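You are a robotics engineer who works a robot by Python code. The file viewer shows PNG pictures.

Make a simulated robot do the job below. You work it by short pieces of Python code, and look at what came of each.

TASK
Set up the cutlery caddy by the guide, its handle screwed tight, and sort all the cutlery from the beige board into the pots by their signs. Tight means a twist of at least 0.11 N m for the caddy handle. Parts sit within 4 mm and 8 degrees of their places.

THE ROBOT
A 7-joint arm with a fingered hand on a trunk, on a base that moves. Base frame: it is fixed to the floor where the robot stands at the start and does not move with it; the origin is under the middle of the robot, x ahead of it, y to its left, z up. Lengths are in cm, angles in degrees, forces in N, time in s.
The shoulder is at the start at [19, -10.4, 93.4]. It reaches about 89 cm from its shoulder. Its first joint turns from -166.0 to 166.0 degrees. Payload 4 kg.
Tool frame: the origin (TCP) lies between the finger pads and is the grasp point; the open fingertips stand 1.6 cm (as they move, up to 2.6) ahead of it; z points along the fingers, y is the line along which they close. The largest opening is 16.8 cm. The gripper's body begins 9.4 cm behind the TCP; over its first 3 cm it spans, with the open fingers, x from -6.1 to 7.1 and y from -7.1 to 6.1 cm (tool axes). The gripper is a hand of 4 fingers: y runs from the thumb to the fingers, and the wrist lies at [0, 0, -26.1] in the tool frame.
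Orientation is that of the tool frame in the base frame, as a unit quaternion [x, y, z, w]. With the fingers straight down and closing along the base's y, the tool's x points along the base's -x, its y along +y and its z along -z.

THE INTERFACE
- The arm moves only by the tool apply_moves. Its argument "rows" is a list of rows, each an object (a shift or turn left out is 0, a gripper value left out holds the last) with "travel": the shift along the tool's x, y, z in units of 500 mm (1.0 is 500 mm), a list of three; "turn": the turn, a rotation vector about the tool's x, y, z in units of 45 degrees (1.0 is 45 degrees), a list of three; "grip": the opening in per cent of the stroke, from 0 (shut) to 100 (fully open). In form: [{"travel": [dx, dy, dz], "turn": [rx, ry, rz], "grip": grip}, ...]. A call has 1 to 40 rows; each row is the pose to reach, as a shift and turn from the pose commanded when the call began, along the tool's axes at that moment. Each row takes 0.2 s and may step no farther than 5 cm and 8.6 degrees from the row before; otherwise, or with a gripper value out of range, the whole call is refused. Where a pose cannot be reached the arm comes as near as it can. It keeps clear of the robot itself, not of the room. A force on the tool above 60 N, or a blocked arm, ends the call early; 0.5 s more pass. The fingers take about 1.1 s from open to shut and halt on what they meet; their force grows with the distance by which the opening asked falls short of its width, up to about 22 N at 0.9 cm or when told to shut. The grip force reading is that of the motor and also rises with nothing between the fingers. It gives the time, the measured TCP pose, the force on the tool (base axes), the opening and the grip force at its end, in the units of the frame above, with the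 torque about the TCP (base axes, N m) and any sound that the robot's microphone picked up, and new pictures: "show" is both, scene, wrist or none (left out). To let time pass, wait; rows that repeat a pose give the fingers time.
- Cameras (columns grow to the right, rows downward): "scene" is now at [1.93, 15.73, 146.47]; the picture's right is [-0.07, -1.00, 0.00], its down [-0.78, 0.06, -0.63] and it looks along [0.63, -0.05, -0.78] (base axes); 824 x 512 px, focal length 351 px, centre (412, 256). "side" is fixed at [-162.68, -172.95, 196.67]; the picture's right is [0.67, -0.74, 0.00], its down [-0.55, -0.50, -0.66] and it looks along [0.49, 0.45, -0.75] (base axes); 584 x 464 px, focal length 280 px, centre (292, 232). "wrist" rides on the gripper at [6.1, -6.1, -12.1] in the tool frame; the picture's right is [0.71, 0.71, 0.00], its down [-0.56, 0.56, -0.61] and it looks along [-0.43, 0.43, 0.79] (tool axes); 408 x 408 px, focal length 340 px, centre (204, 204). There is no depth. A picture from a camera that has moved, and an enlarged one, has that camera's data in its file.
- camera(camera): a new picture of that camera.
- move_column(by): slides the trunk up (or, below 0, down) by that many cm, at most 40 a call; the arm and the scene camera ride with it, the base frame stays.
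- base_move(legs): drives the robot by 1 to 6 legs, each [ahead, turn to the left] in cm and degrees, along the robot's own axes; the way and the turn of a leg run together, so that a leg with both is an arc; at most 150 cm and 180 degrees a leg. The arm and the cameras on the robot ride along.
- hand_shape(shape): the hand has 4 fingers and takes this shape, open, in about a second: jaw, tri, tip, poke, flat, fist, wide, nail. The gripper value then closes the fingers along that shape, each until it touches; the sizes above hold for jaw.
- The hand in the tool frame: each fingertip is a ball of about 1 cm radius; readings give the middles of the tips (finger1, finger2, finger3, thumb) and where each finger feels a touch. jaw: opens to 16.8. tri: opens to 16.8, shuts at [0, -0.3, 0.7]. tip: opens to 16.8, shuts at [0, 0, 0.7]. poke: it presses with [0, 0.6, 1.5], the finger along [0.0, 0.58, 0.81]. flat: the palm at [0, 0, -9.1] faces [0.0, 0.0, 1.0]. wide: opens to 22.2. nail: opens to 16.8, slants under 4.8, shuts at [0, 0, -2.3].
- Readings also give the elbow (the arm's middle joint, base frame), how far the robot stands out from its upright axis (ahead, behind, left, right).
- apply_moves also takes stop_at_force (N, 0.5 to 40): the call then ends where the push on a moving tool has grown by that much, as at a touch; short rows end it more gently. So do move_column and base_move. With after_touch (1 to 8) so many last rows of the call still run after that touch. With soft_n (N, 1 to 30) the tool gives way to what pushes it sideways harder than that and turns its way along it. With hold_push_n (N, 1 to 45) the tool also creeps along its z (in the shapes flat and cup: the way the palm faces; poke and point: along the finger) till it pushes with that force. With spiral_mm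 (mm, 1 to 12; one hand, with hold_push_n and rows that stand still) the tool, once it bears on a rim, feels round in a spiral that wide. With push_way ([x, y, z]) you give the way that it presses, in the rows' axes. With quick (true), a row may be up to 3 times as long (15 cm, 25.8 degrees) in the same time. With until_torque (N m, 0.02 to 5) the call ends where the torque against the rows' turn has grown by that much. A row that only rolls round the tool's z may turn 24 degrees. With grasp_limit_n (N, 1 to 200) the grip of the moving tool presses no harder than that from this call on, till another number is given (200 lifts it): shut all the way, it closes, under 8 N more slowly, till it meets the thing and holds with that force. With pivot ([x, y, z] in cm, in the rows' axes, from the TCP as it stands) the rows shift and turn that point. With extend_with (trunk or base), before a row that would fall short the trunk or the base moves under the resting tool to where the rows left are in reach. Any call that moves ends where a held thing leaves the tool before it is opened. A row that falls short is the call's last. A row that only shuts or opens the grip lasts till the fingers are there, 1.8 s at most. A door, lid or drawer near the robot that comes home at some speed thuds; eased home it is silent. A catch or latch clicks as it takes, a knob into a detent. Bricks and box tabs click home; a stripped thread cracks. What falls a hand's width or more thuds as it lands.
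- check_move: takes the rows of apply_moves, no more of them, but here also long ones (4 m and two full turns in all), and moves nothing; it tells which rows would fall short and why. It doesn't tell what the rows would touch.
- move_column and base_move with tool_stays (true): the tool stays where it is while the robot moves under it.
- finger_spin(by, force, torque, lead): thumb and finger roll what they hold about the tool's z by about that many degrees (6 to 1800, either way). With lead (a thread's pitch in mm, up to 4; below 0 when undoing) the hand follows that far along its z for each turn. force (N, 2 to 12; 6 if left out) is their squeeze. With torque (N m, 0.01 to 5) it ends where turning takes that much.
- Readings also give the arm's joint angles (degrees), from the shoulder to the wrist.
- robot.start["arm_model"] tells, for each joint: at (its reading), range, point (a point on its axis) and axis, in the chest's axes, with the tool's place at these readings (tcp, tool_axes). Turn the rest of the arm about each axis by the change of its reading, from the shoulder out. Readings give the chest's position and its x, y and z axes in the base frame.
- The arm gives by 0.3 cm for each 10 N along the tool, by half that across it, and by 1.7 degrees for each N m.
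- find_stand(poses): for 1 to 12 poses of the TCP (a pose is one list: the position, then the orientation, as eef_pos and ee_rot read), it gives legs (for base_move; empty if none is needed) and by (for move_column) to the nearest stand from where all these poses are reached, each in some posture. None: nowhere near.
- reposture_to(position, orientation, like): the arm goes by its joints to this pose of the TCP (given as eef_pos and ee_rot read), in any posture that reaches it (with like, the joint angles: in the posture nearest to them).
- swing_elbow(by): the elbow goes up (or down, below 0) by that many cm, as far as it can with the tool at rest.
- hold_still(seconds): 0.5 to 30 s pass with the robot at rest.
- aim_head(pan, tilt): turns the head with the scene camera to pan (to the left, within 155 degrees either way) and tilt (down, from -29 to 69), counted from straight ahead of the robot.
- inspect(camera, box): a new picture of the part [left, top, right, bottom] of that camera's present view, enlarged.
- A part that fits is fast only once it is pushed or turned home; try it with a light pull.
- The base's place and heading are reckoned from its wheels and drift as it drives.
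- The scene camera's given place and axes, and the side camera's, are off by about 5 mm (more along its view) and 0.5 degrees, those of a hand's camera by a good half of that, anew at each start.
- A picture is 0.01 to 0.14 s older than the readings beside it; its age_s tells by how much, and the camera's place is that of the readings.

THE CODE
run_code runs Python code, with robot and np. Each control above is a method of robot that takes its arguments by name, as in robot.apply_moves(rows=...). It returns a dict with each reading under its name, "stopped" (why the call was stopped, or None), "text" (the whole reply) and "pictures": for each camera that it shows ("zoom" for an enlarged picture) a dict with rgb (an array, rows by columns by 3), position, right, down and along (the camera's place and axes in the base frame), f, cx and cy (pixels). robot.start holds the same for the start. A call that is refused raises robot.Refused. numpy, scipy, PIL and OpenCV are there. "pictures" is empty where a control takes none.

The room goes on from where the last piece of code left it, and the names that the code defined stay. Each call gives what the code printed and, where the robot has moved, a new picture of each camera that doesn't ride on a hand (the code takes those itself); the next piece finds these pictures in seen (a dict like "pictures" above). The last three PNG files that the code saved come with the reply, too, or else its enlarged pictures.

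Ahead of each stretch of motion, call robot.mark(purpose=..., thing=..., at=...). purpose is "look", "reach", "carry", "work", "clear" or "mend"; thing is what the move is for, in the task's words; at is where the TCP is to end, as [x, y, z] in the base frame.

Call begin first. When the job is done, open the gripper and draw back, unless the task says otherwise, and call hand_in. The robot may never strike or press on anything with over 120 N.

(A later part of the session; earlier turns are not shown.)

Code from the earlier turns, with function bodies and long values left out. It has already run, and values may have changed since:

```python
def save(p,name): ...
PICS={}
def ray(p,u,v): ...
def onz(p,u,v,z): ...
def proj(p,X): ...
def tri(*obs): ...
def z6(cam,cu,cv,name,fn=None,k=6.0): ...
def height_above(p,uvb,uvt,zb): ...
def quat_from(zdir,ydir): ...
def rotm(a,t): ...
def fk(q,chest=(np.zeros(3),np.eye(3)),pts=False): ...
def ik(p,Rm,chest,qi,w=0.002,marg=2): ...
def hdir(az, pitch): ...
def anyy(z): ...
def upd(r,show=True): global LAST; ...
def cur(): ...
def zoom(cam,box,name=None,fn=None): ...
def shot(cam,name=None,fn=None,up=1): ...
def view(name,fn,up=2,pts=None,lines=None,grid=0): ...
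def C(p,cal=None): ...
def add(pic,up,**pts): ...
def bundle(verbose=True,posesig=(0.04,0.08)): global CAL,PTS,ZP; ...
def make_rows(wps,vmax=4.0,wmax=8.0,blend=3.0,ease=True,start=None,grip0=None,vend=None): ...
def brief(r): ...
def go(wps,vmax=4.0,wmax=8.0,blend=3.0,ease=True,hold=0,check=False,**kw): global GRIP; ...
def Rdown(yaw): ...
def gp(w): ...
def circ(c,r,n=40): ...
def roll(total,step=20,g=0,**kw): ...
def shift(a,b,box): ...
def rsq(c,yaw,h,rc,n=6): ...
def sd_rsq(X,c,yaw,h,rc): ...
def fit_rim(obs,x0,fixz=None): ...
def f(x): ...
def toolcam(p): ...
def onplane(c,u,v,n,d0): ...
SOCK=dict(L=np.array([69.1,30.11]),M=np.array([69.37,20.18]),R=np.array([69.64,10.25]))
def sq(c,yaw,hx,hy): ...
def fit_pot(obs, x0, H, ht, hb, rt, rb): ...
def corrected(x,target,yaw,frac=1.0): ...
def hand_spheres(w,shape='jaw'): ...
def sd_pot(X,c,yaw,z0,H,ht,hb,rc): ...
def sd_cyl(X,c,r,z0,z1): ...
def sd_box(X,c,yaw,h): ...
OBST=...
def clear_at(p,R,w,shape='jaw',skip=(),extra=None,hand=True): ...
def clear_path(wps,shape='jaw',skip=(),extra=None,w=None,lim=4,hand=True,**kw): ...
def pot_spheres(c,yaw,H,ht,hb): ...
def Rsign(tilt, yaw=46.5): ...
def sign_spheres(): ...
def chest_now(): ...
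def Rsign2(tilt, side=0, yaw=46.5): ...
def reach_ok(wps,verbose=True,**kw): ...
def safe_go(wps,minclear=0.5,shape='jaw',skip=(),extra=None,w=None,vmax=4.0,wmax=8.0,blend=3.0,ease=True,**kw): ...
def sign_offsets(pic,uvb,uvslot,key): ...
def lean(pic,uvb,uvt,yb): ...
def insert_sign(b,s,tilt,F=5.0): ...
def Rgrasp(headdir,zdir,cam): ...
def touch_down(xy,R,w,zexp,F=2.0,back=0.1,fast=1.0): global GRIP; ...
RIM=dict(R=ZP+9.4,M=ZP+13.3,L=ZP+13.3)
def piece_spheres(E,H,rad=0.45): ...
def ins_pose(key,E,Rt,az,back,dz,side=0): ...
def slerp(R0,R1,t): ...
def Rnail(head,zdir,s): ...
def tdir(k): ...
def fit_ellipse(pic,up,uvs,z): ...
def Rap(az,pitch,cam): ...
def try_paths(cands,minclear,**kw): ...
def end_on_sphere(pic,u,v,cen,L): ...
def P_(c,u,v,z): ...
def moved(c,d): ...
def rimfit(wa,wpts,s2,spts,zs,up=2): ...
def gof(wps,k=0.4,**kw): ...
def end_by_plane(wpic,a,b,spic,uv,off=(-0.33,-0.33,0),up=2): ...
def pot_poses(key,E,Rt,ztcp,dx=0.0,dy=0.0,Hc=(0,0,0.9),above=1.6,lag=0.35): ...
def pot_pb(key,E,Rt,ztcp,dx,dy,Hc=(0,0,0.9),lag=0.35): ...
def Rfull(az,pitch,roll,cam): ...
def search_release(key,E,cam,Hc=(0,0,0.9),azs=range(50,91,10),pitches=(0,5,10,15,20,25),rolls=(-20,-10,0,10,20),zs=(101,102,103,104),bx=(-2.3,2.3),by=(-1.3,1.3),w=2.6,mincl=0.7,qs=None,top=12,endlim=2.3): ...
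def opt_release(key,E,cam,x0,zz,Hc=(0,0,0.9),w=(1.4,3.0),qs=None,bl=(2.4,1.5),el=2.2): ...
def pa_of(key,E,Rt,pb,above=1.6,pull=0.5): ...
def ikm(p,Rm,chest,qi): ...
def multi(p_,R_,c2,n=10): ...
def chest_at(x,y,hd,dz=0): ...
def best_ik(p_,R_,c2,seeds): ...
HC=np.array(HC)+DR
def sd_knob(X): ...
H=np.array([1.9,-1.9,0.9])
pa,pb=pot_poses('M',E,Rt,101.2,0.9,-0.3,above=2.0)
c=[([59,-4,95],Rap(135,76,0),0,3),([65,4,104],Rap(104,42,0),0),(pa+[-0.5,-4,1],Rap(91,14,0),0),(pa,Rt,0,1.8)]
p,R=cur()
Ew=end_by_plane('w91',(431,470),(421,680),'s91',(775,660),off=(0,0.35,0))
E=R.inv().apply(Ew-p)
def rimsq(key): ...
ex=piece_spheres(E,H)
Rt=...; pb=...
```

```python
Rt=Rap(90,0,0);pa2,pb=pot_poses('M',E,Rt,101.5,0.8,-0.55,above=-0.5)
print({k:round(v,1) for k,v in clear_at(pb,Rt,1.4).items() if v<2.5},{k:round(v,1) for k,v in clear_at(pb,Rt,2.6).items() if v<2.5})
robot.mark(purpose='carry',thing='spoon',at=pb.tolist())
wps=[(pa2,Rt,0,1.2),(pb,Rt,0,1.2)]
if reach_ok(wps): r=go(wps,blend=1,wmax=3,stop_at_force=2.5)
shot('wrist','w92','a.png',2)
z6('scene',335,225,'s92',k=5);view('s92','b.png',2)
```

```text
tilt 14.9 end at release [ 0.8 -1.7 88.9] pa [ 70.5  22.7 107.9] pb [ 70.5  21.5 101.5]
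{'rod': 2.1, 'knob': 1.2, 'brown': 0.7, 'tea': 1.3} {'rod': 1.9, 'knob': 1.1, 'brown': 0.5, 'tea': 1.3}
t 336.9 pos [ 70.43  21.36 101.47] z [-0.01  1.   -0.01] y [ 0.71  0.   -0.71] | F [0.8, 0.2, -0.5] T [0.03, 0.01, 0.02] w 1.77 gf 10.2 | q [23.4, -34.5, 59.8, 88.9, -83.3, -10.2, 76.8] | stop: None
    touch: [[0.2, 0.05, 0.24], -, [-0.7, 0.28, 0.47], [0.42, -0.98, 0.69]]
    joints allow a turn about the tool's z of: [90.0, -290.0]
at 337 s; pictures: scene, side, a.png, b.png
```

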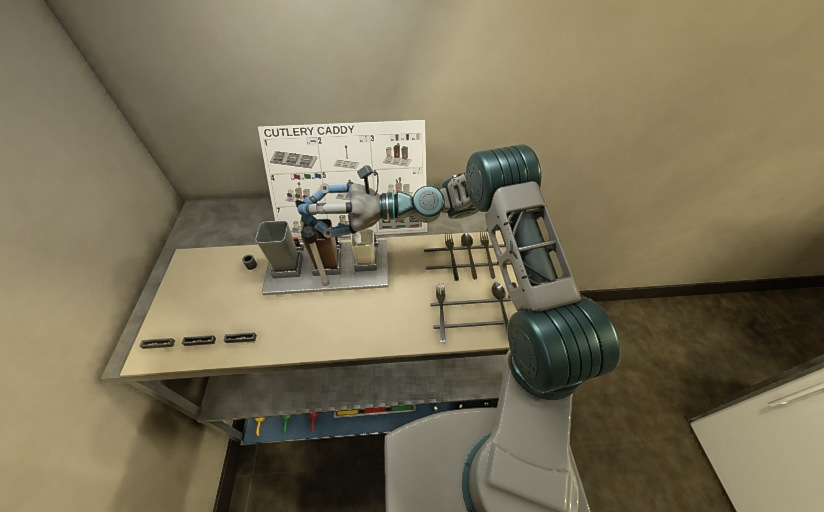

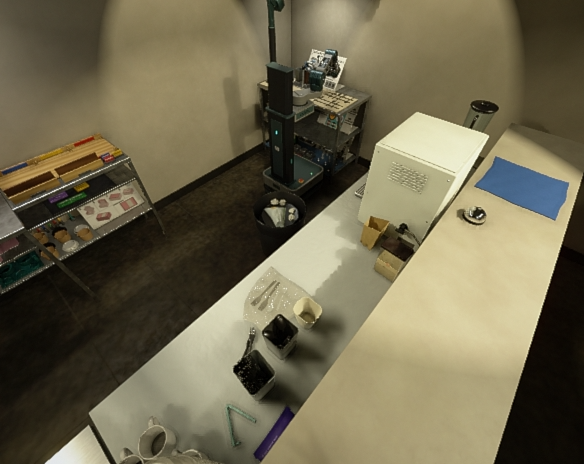

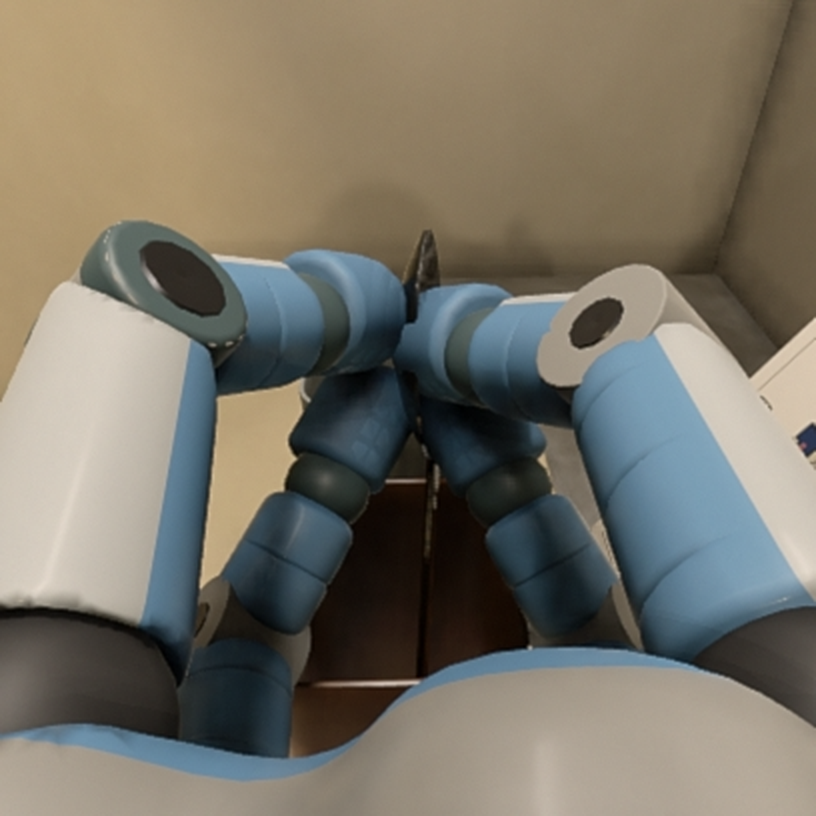

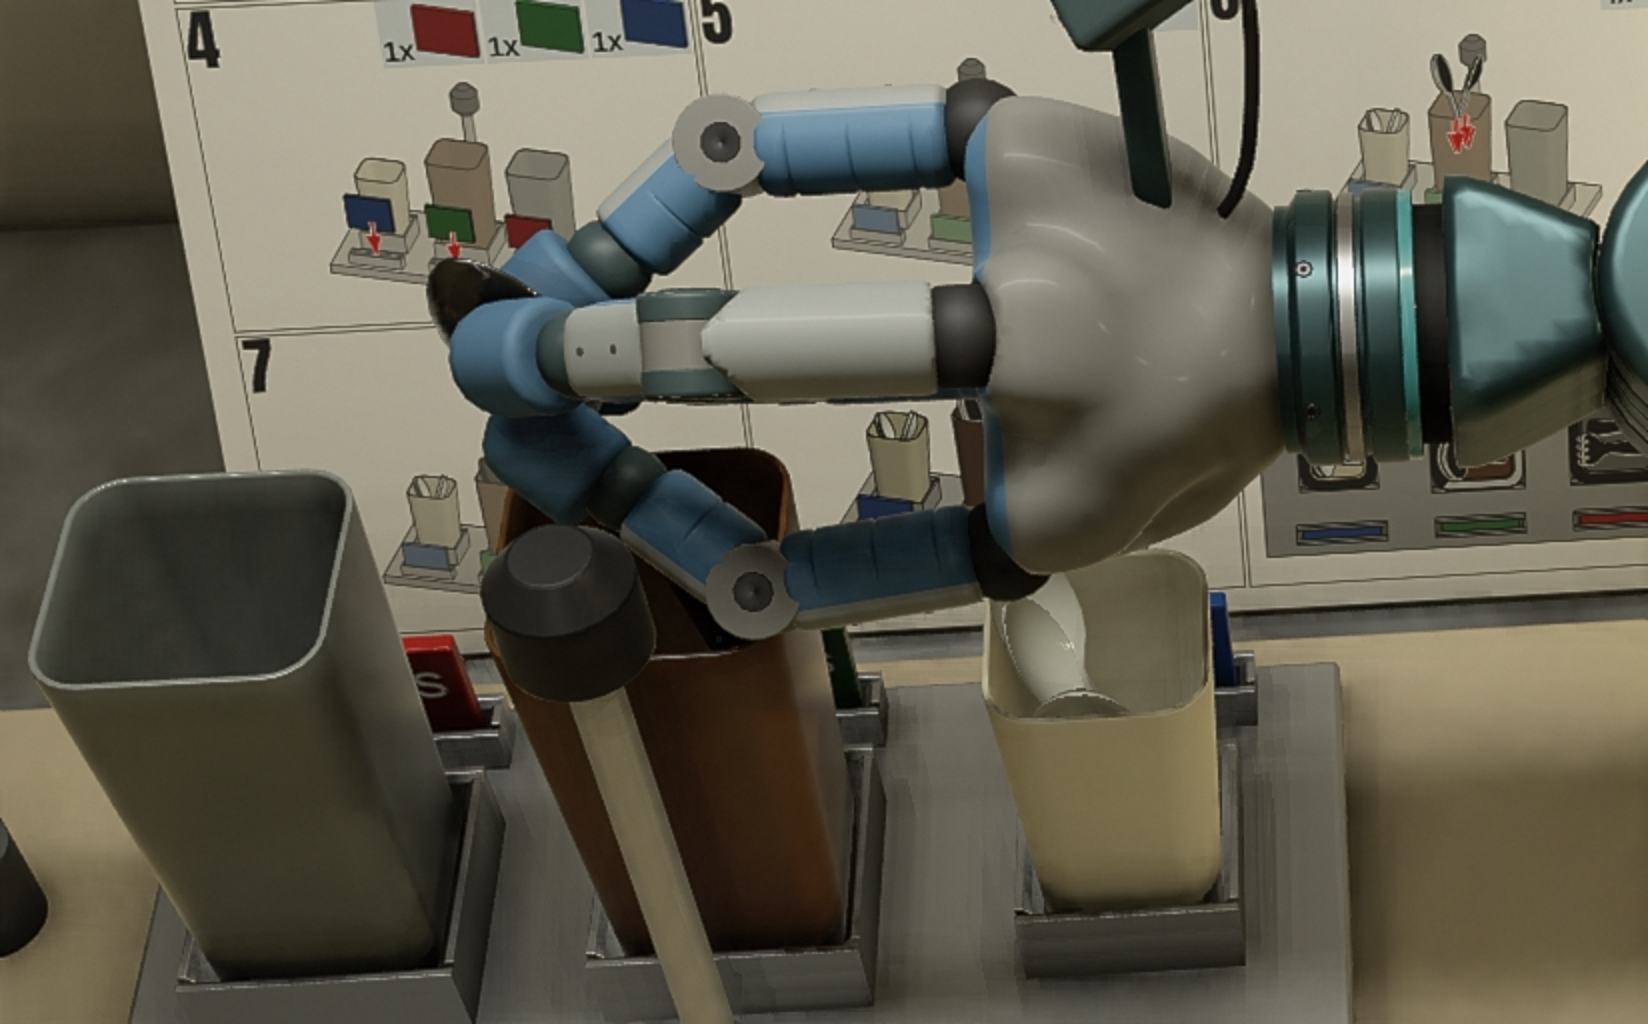

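```python
p,R=cur()
robot.mark(purpose='clear',thing='spoon',at=(p+[0.2,0,0.8]).tolist())
r=go([(p+[0.1,0,0.1],Rt,gp(3.0),0.1),(p+[0.2,-0.1,0.8],Rap(89,2,0),gp(3.4),0.35)],blend=0,ease=False)
shot('wrist','w93','a.png',2)
z6('scene',335,225,'s93',k=5);view('s93','b.png',2)
z6('scene',490,255,'s93f');view('s93f','c.png',2)
```

```text
t 338.3 pos [ 70.46  21.29 102.23] z [ 0.02  1.   -0.03] y [ 0.7  -0.04 -0.71] | F [0.2, -1.3, -0.1] T [0.03, 0.01, 0.0] w 3.43 gf 0.0 | q [23.8, -35.2, 55.8, 92.4, -80.8, -10.9, 78.4] | stop: None
    joints allow a turn about the tool's z of: [100.0, -300.0]
at 338 s; pictures: scene, side, a.png, b.png, c.png
```

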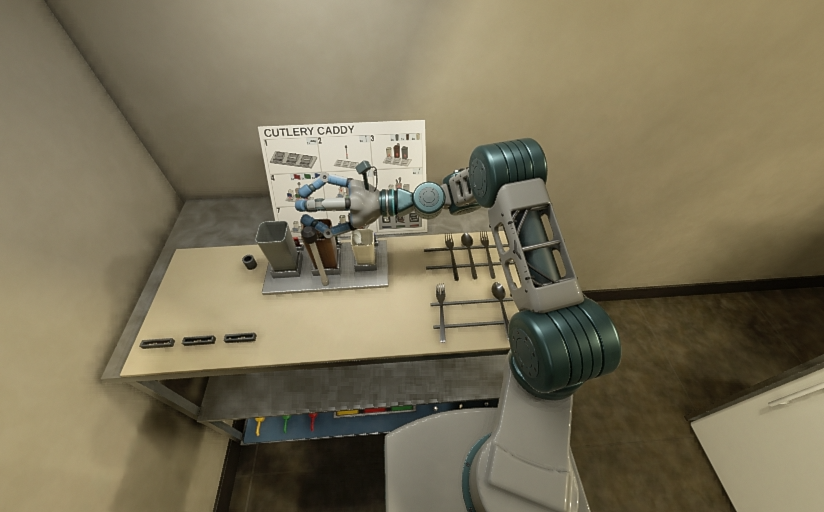

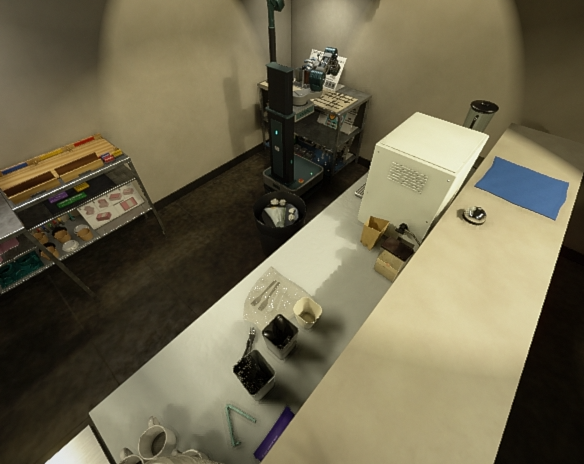

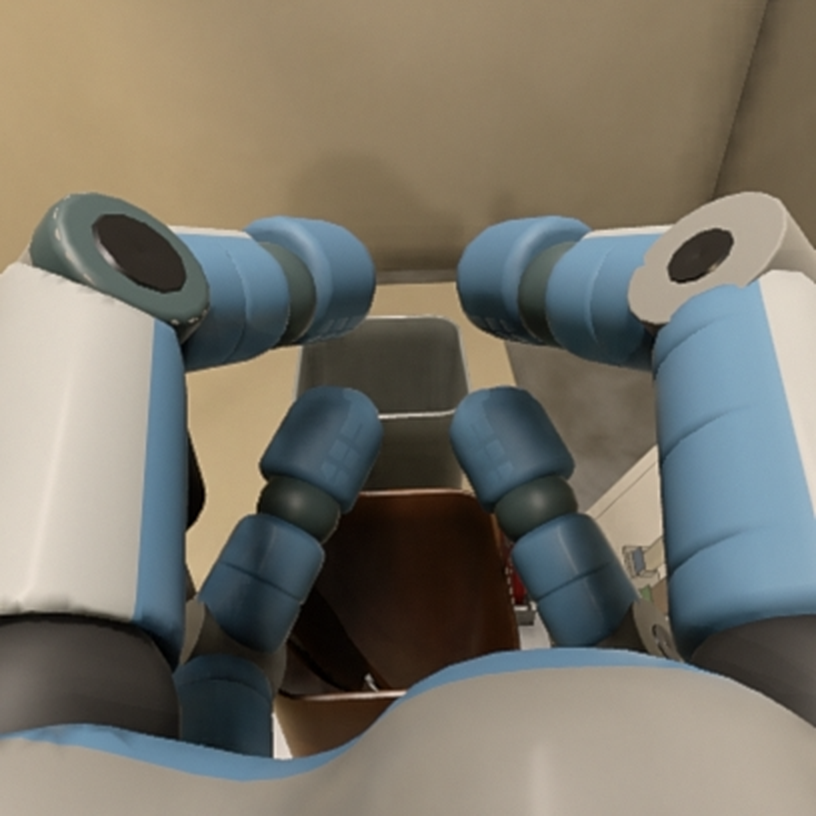

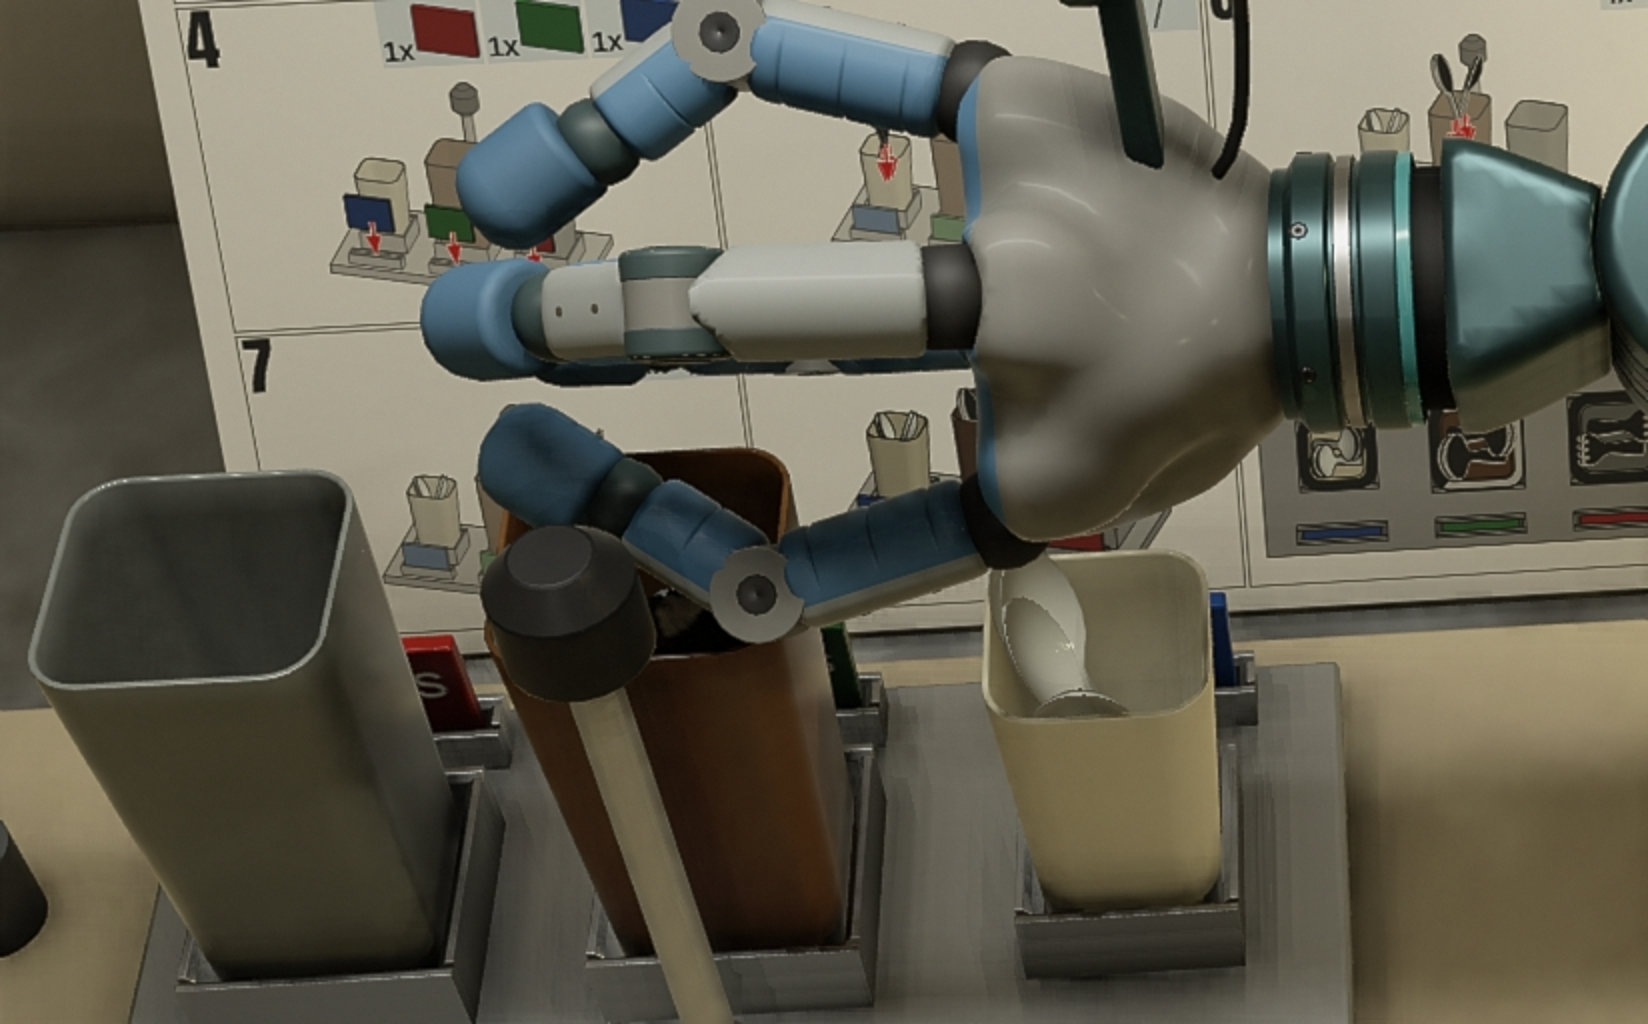

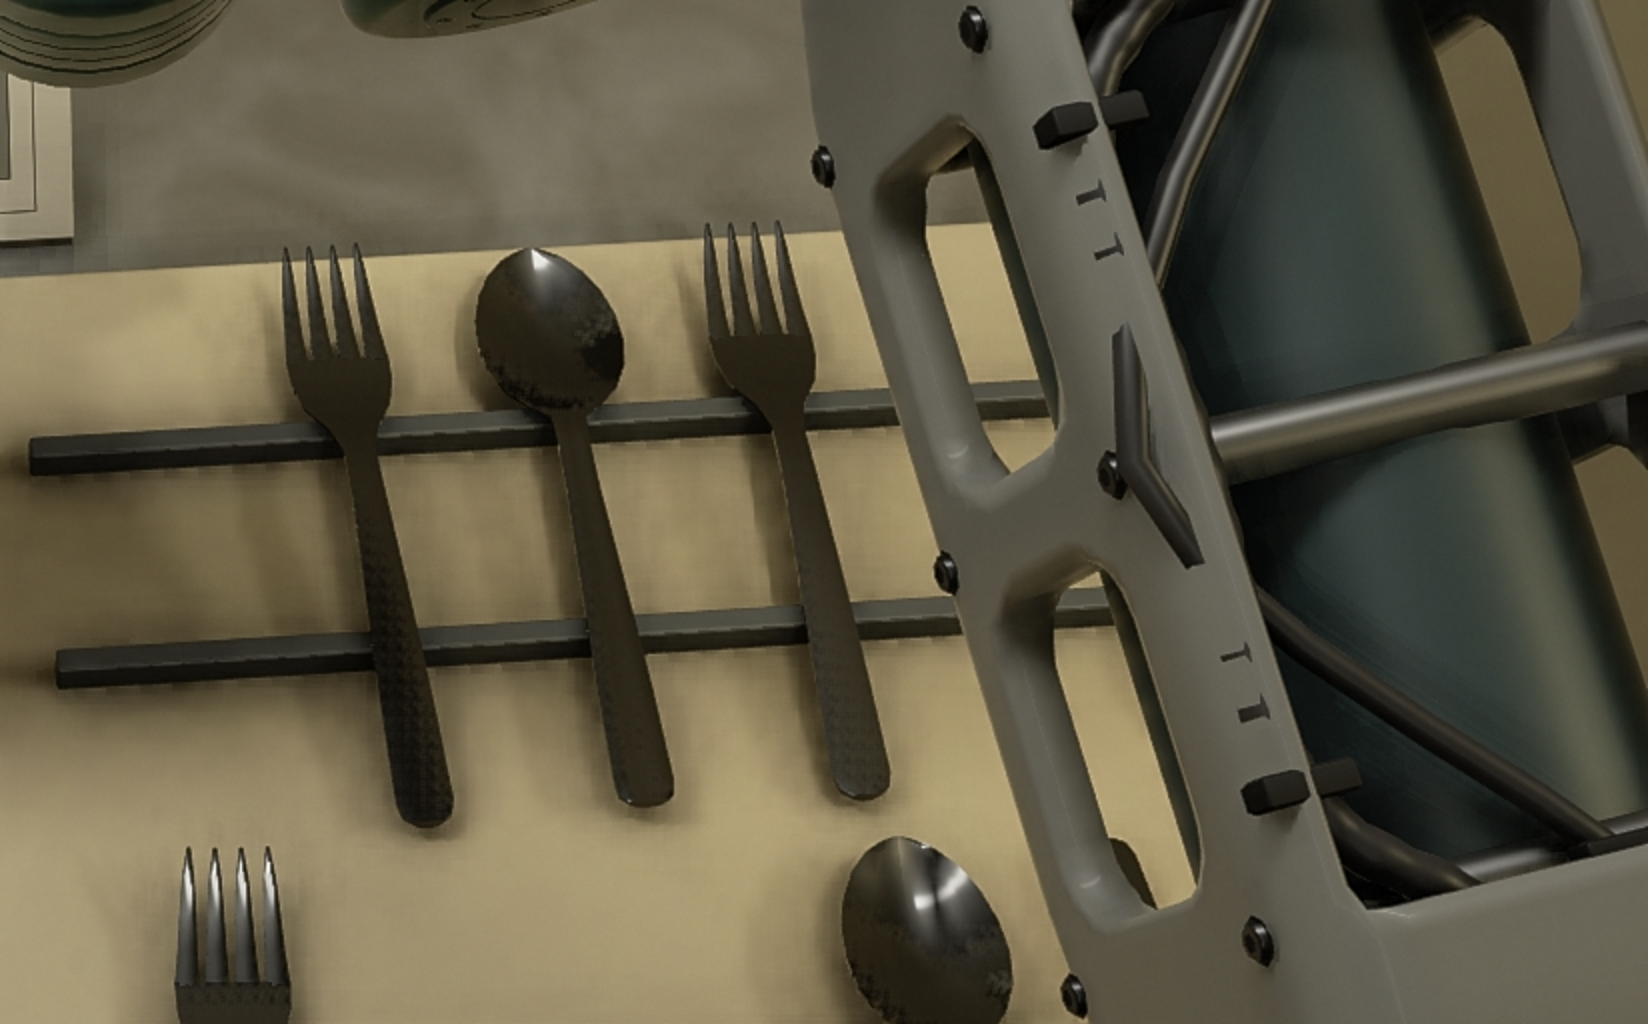

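```python
OBST['spoons']=lambda X:sd_cyl(X,SOCK['M'],3.0,94,98.2)
bC=fit_ellipse('s90h',2,[(1440,417),(1478,425),(1520,465),(1548,525),(1548,585),(1517,625),(1478,630),(1425,592),(1390,545),(1382,495),(1400,440)],82.4)+[-0.2,0.05]
p,R=cur();Rg=Rap(2,90,1)
tg=bC+[0.5,1.1]
cN=[(p+[0.3,-2,3.5],Rap(89,8,0),gp(3.6)),([67,2,102],Rap(90,45,0),gp(4)),([*(tg+[0.5,2]),89.5],Rg,gp(4)),([*tg,86.3],Rg,gp(4),1.8)]
robot.mark(purpose='reach',thing='spoon',at=[*tg,83.4])
r=safe_go(cN,blend=4,minclear=0.3,grasp_limit_n=3)
shot('wrist','w94','a.png',2)
z6('scene',500,300,'s94');view('s94','b.png',2)
```

```text
ellipse 59.71 -21.85 axes 3.28 5.13 long axis at 181.3
16 rows; clearances: {'table': (3.4, 15), 'rod': (2.0, 0), 'knob': (0.9, 0), 'brown': (2.1, 0), 'tea': (3.2, 0), 'spoons': (0.3, 0)}
t 342.1 pos [ 60.32 -20.91  86.15] z [ 0.  0. -1.] y [ 0.73 -0.68  0.  ] | F [-0.7, 0.2, 0.4] T [-0.01, 0.03, -0.03] w 4.08 gf 0.1 | q [44.6, -52.1, 13.7, 129.3, -0.2, 36.7, 52.0] | stop: None
    joints allow a turn about the tool's z of: [130.0, -220.0]
at 342 s; pictures: scene, side, a.png, b.png
```

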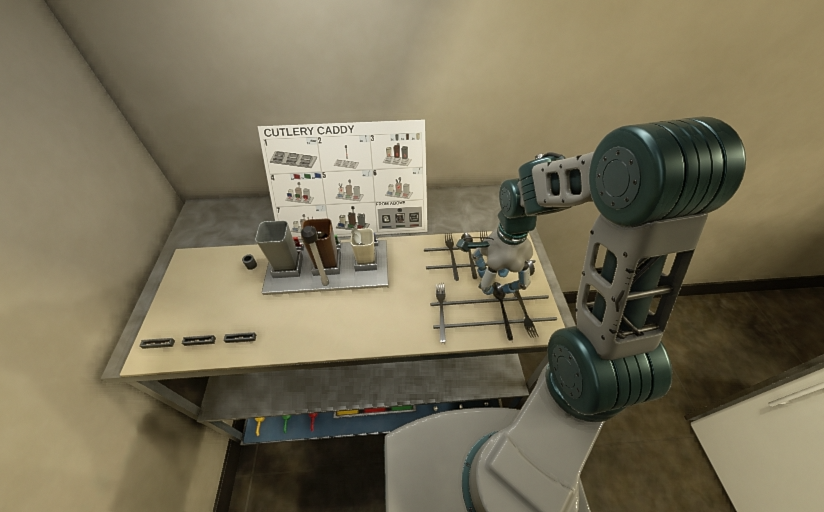

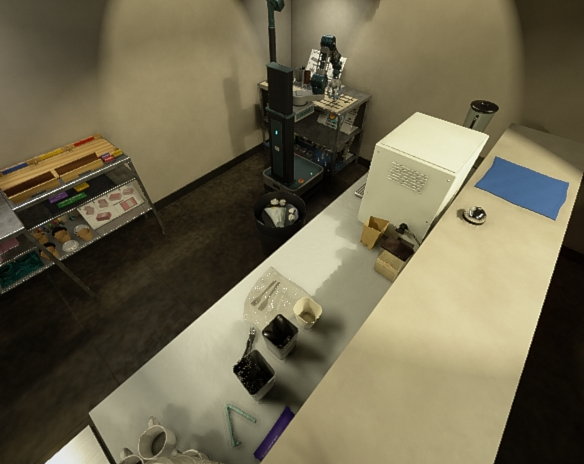

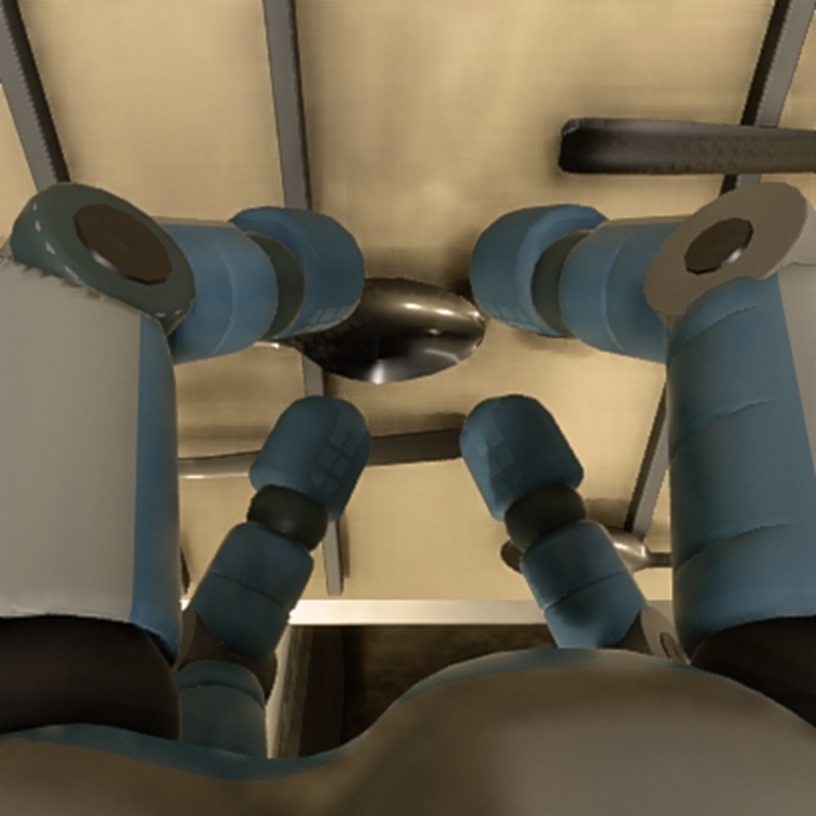

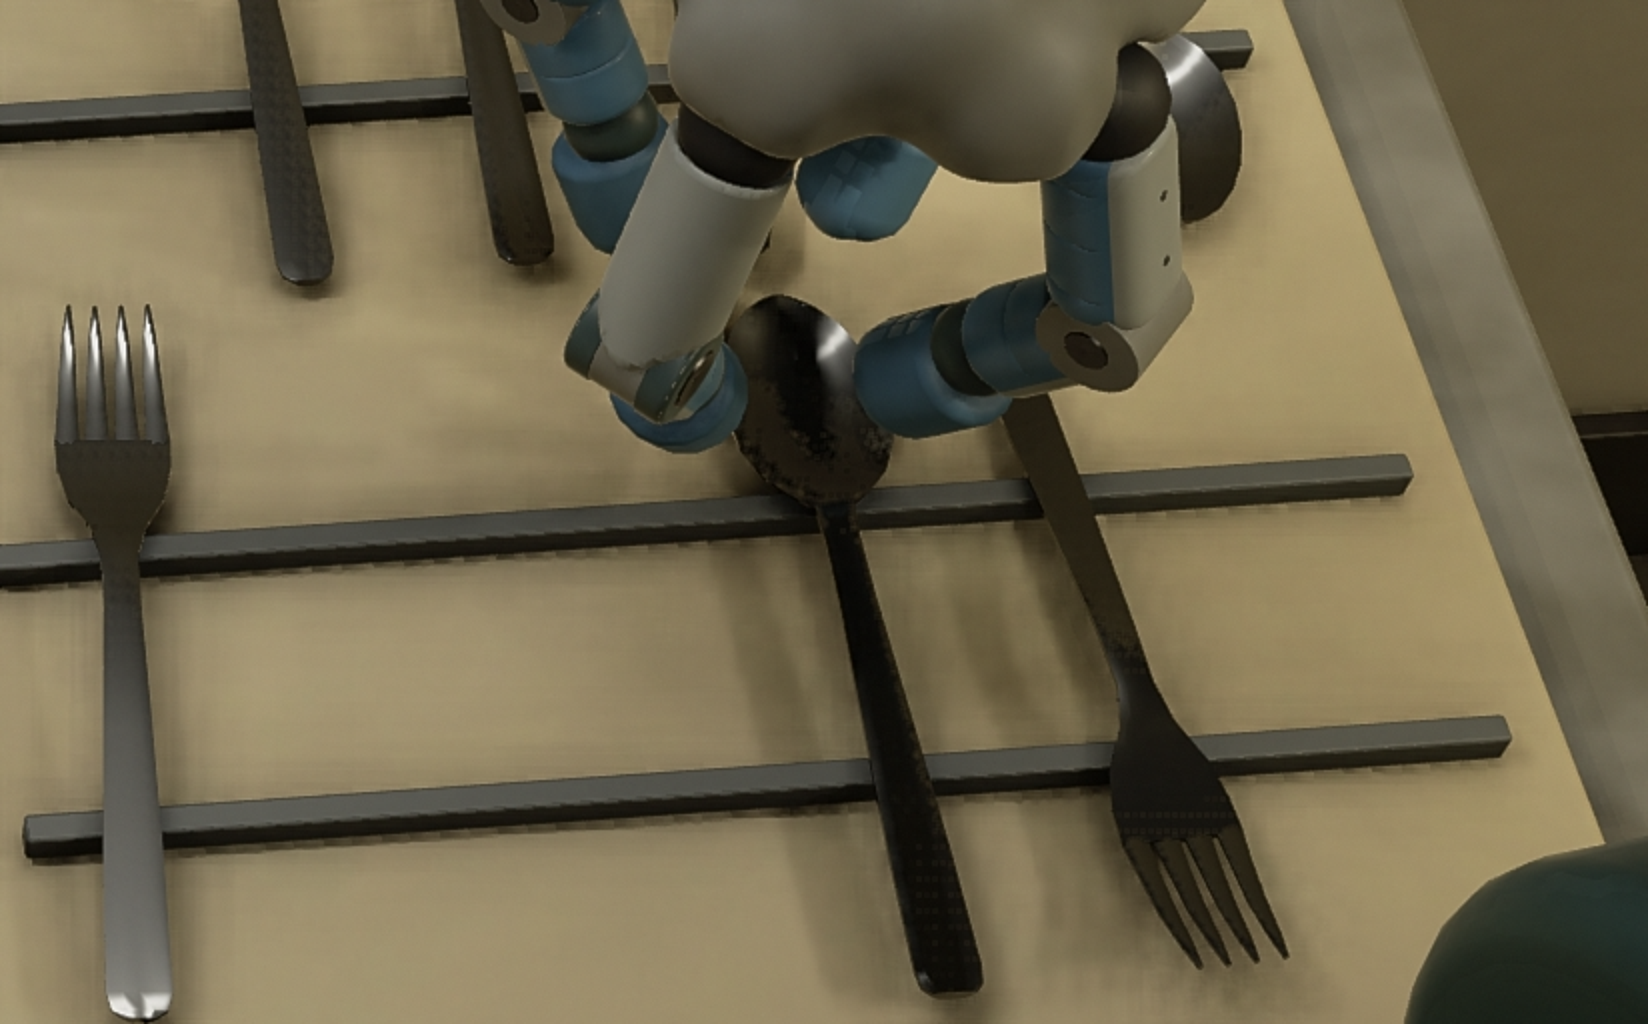

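```python
zoom('wrist',[130,100,270,240],'w94a');view('w94a','a.png',2)
```

```text
at 342 s; pictures: a.png
```

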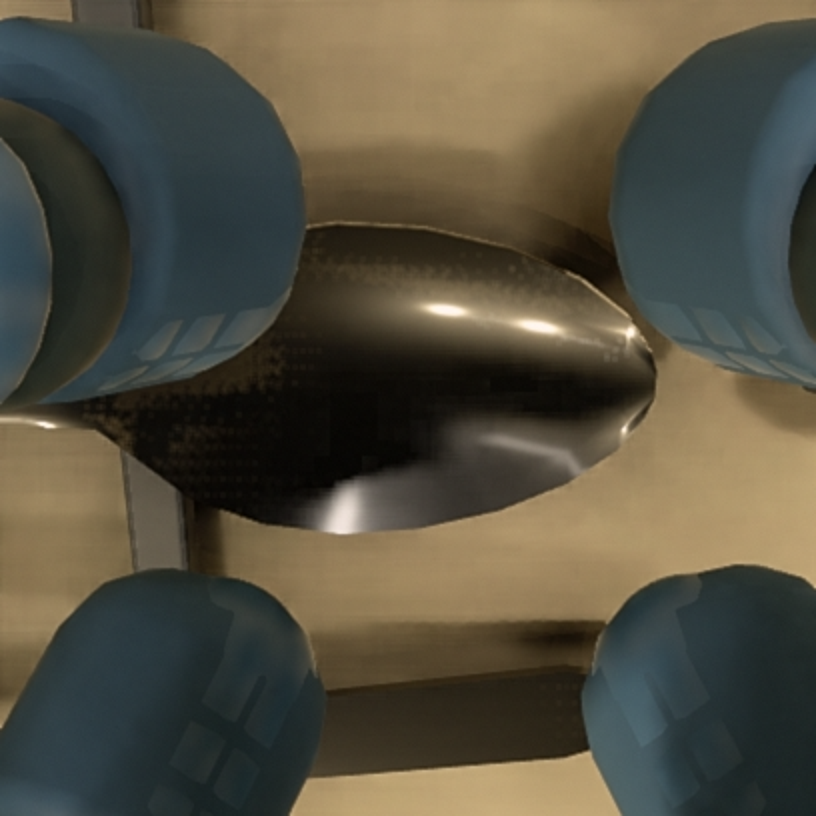

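```python
wa=C(PICS['w94a']);sc=C(PICS['s94']);w0=C(PICS['w94'])
print('E end w',P_(w0,561,145,82.15),' s',P_(sc,527,262,82.15))
print('rail face w',P_(wa,181,500,81.95),P_(wa,147,15,81.95),P_(wa,125,470,81.95))
off=P_(w0,561,145,82.15)-P_(sc,527,262,82.15)
wpts=[(305,226),(345,221),(420,226),(495,243),(565,270),(625,315),(656,370),(645,420),(610,458),(560,485),(490,511),(415,528),(340,534),(265,522),(195,500),(110,435)]
spts=[(778,295),(812,305),(845,328),(740,315),(737,440),(770,482),(888,462),(868,492)]
rimfit(wa,wpts,moved(sc,off),spts,(82.1,82.3,82.5))
print('tip',tri((wa,656/2,375/2),(moved(sc,off),778/2,295/2)))
print('handle end',P_(moved(sc,off),950,993,82.2),'F end',P_(moved(C(PICS['s90h']),off),1403,378,82.15))
```

```text
E end w [ 63.66 -16.86  82.15]  s [ 63.55 -16.81  82.15]
rail face w [ 57.87 -23.51  81.95] [ 57.8  -18.55  81.95] [ 57.34 -23.17  81.95]
82.1 59.71 -22.03 3.37 5.35 182.8 [-0.21 -0.11 -0.1  -0.17  0.01 -0.46  0.21  0.3 ]
82.3 59.71 -21.91 3.33 5.28 182.8 [-0.11 -0.06 -0.1  -0.07 -0.06 -0.54  0.1   0.14]
82.5 59.72 -21.79 3.29 5.22 182.8 [-0.01 -0.   -0.11  0.04 -0.14 -0.62 -0.02 -0.01]
tip (array([ 62.43, -21.8 ,  82.29]), [0.08, 0.08])
handle end [ 47.01 -21.97  82.2 ] F end [ 63.57 -21.39  82.15]
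at 342 s; pictures: none, as the robot has not moved
```

```python
tg=np.array([60.25,-20.8]);Rg=Rap(1,90,1)
robot.mark(purpose='reach',thing='spoon',at=[*tg,83.4])
r=gof([([*tg,84.3],Rg,gp(3.5),0.8),([*tg,83.35],Rg,gp(3.5),0.2)],blend=0,ease=False,stop_at_force=2,grasp_limit_n=3)
print(r['fingertips'])
zoom('wrist',[110,80,310,280],'w95');view('w95','a.png',2)
z6('scene',500,300,'s95');view('s95','b.png',2)
```

```text
t 344.3 pos [ 60.22 -20.78  83.79] z [-0. -0. -1.] y [ 0.73 -0.69  0.  ] | F [0.4, -0.2, 0.1] T [-0.04, 0.03, -0.02] w 3.32 gf 0.1 | q [43.6, -51.6, 18.0, 129.8, 0.3, 32.5, 52.7] | stop: stopped in row 8: the force on the tool changed by as much as was asked; the commanded pose now lies on the row's line, as far along as the tool got
    touch: [-, -, [-2.67, -0.64, 1.71], -]
    joints allow a turn about the tool's z of: [130.0, -230.0]
    stopped in row 8: the force on the tool changed by as much as was asked; the commanded pose now lies on the row's line, as far along as the tool got
[[2.74, 0.03, 0.63], [0.09, 2.74, 0.68], [-2.69, -0.07, 0.59], [0.0, -2.69, 0.71]]
at 344 s; pictures: scene, side, a.png, b.png
```

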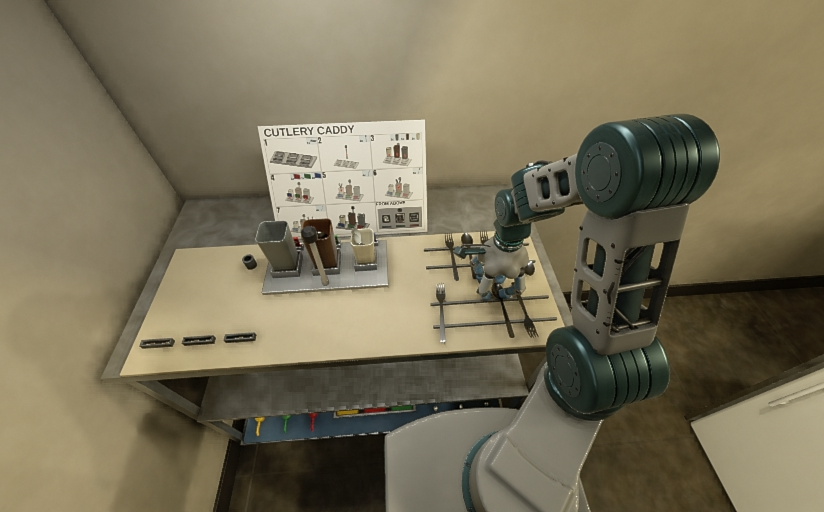

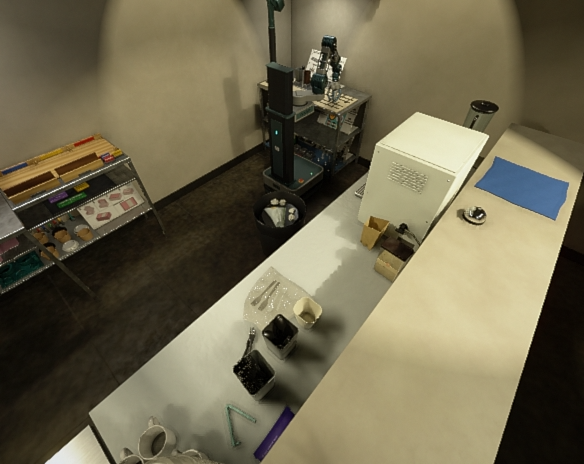

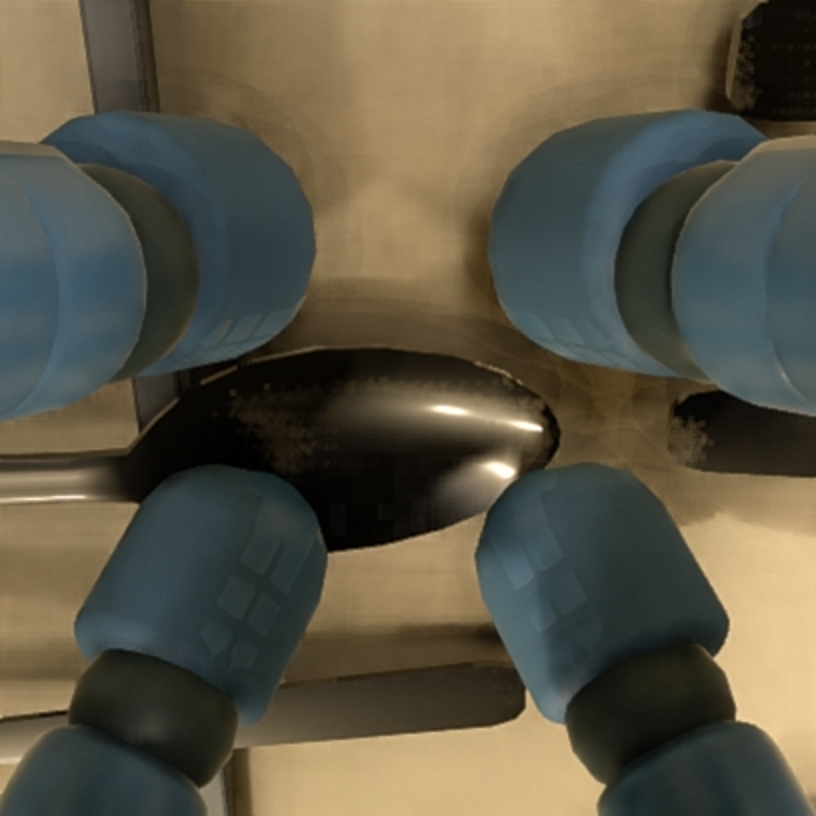

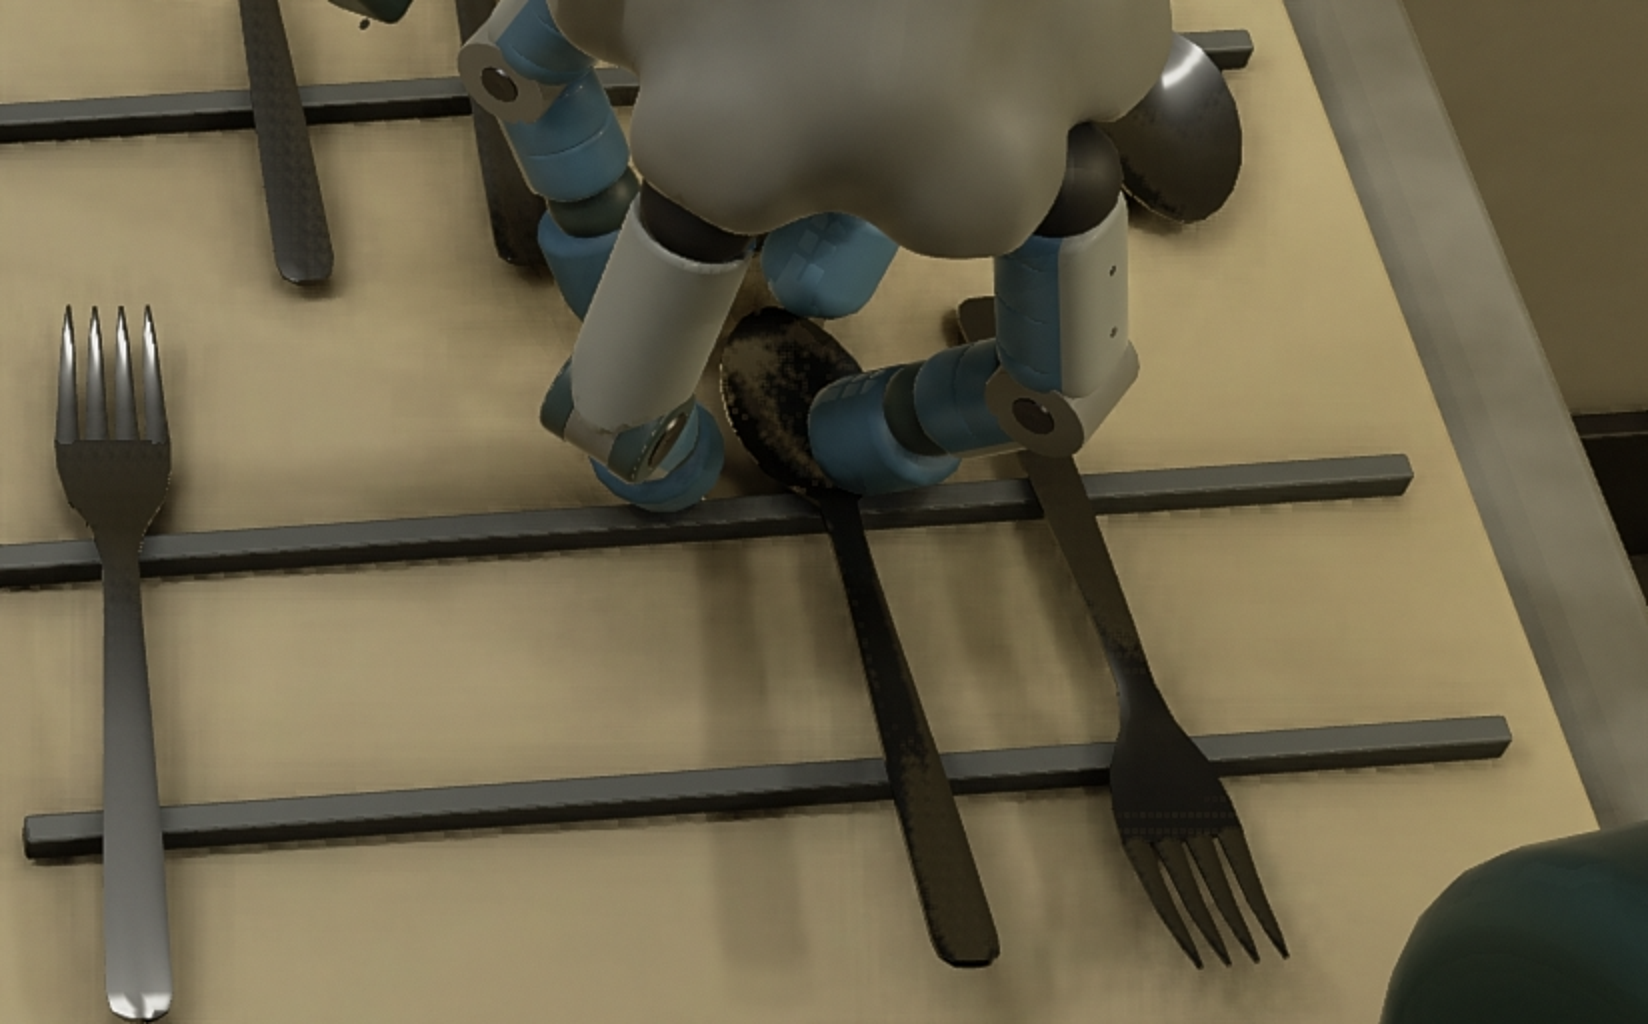

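```python
p,R=cur()
tg=np.array([60.75,-20.95])
r=gof([([60.6,-20.9,83.72],Rg,gp(3.3),0.25),([*tg,83.38],Rg,gp(3.3),0.15)],blend=0,ease=False,stop_at_force=3,grasp_limit_n=3)
print(r['fingertips'])
zoom('wrist',[110,80,310,280],'w96');view('w96','a.png',2)
z6('scene',500,300,'s96');view('s96','b.png',2)
```

```text
t 346.2 pos [ 60.65 -20.8   83.36] z [ 0.  0. -1.] y [ 0.72 -0.7   0.  ] | F [0.6, 0.7, 1.3] T [-0.04, 0.02, 0.03] w 3.25 gf 0.0 | q [43.6, -50.8, 19.0, 129.0, 0.0, 32.0, 52.8] | stop: stopped in row 5: the force on the tool changed by as much as was asked; the commanded pose now lies on the row's line, as far along as the tool got
    touch: [-, -, [-2.65, -0.63, 1.72], -]
    joints allow a turn about the tool's z of: [130.0, -230.0]
    stopped in row 5: the force on the tool changed by as much as was asked; the commanded pose now lies on the row's line, as far along as the tool got
[[2.46, 0.02, 0.73], [0.04, 2.57, 0.65], [-2.44, -0.04, 0.57], [0.0, -2.69, 0.71]]
at 346 s; pictures: scene, side, a.png, b.png
```

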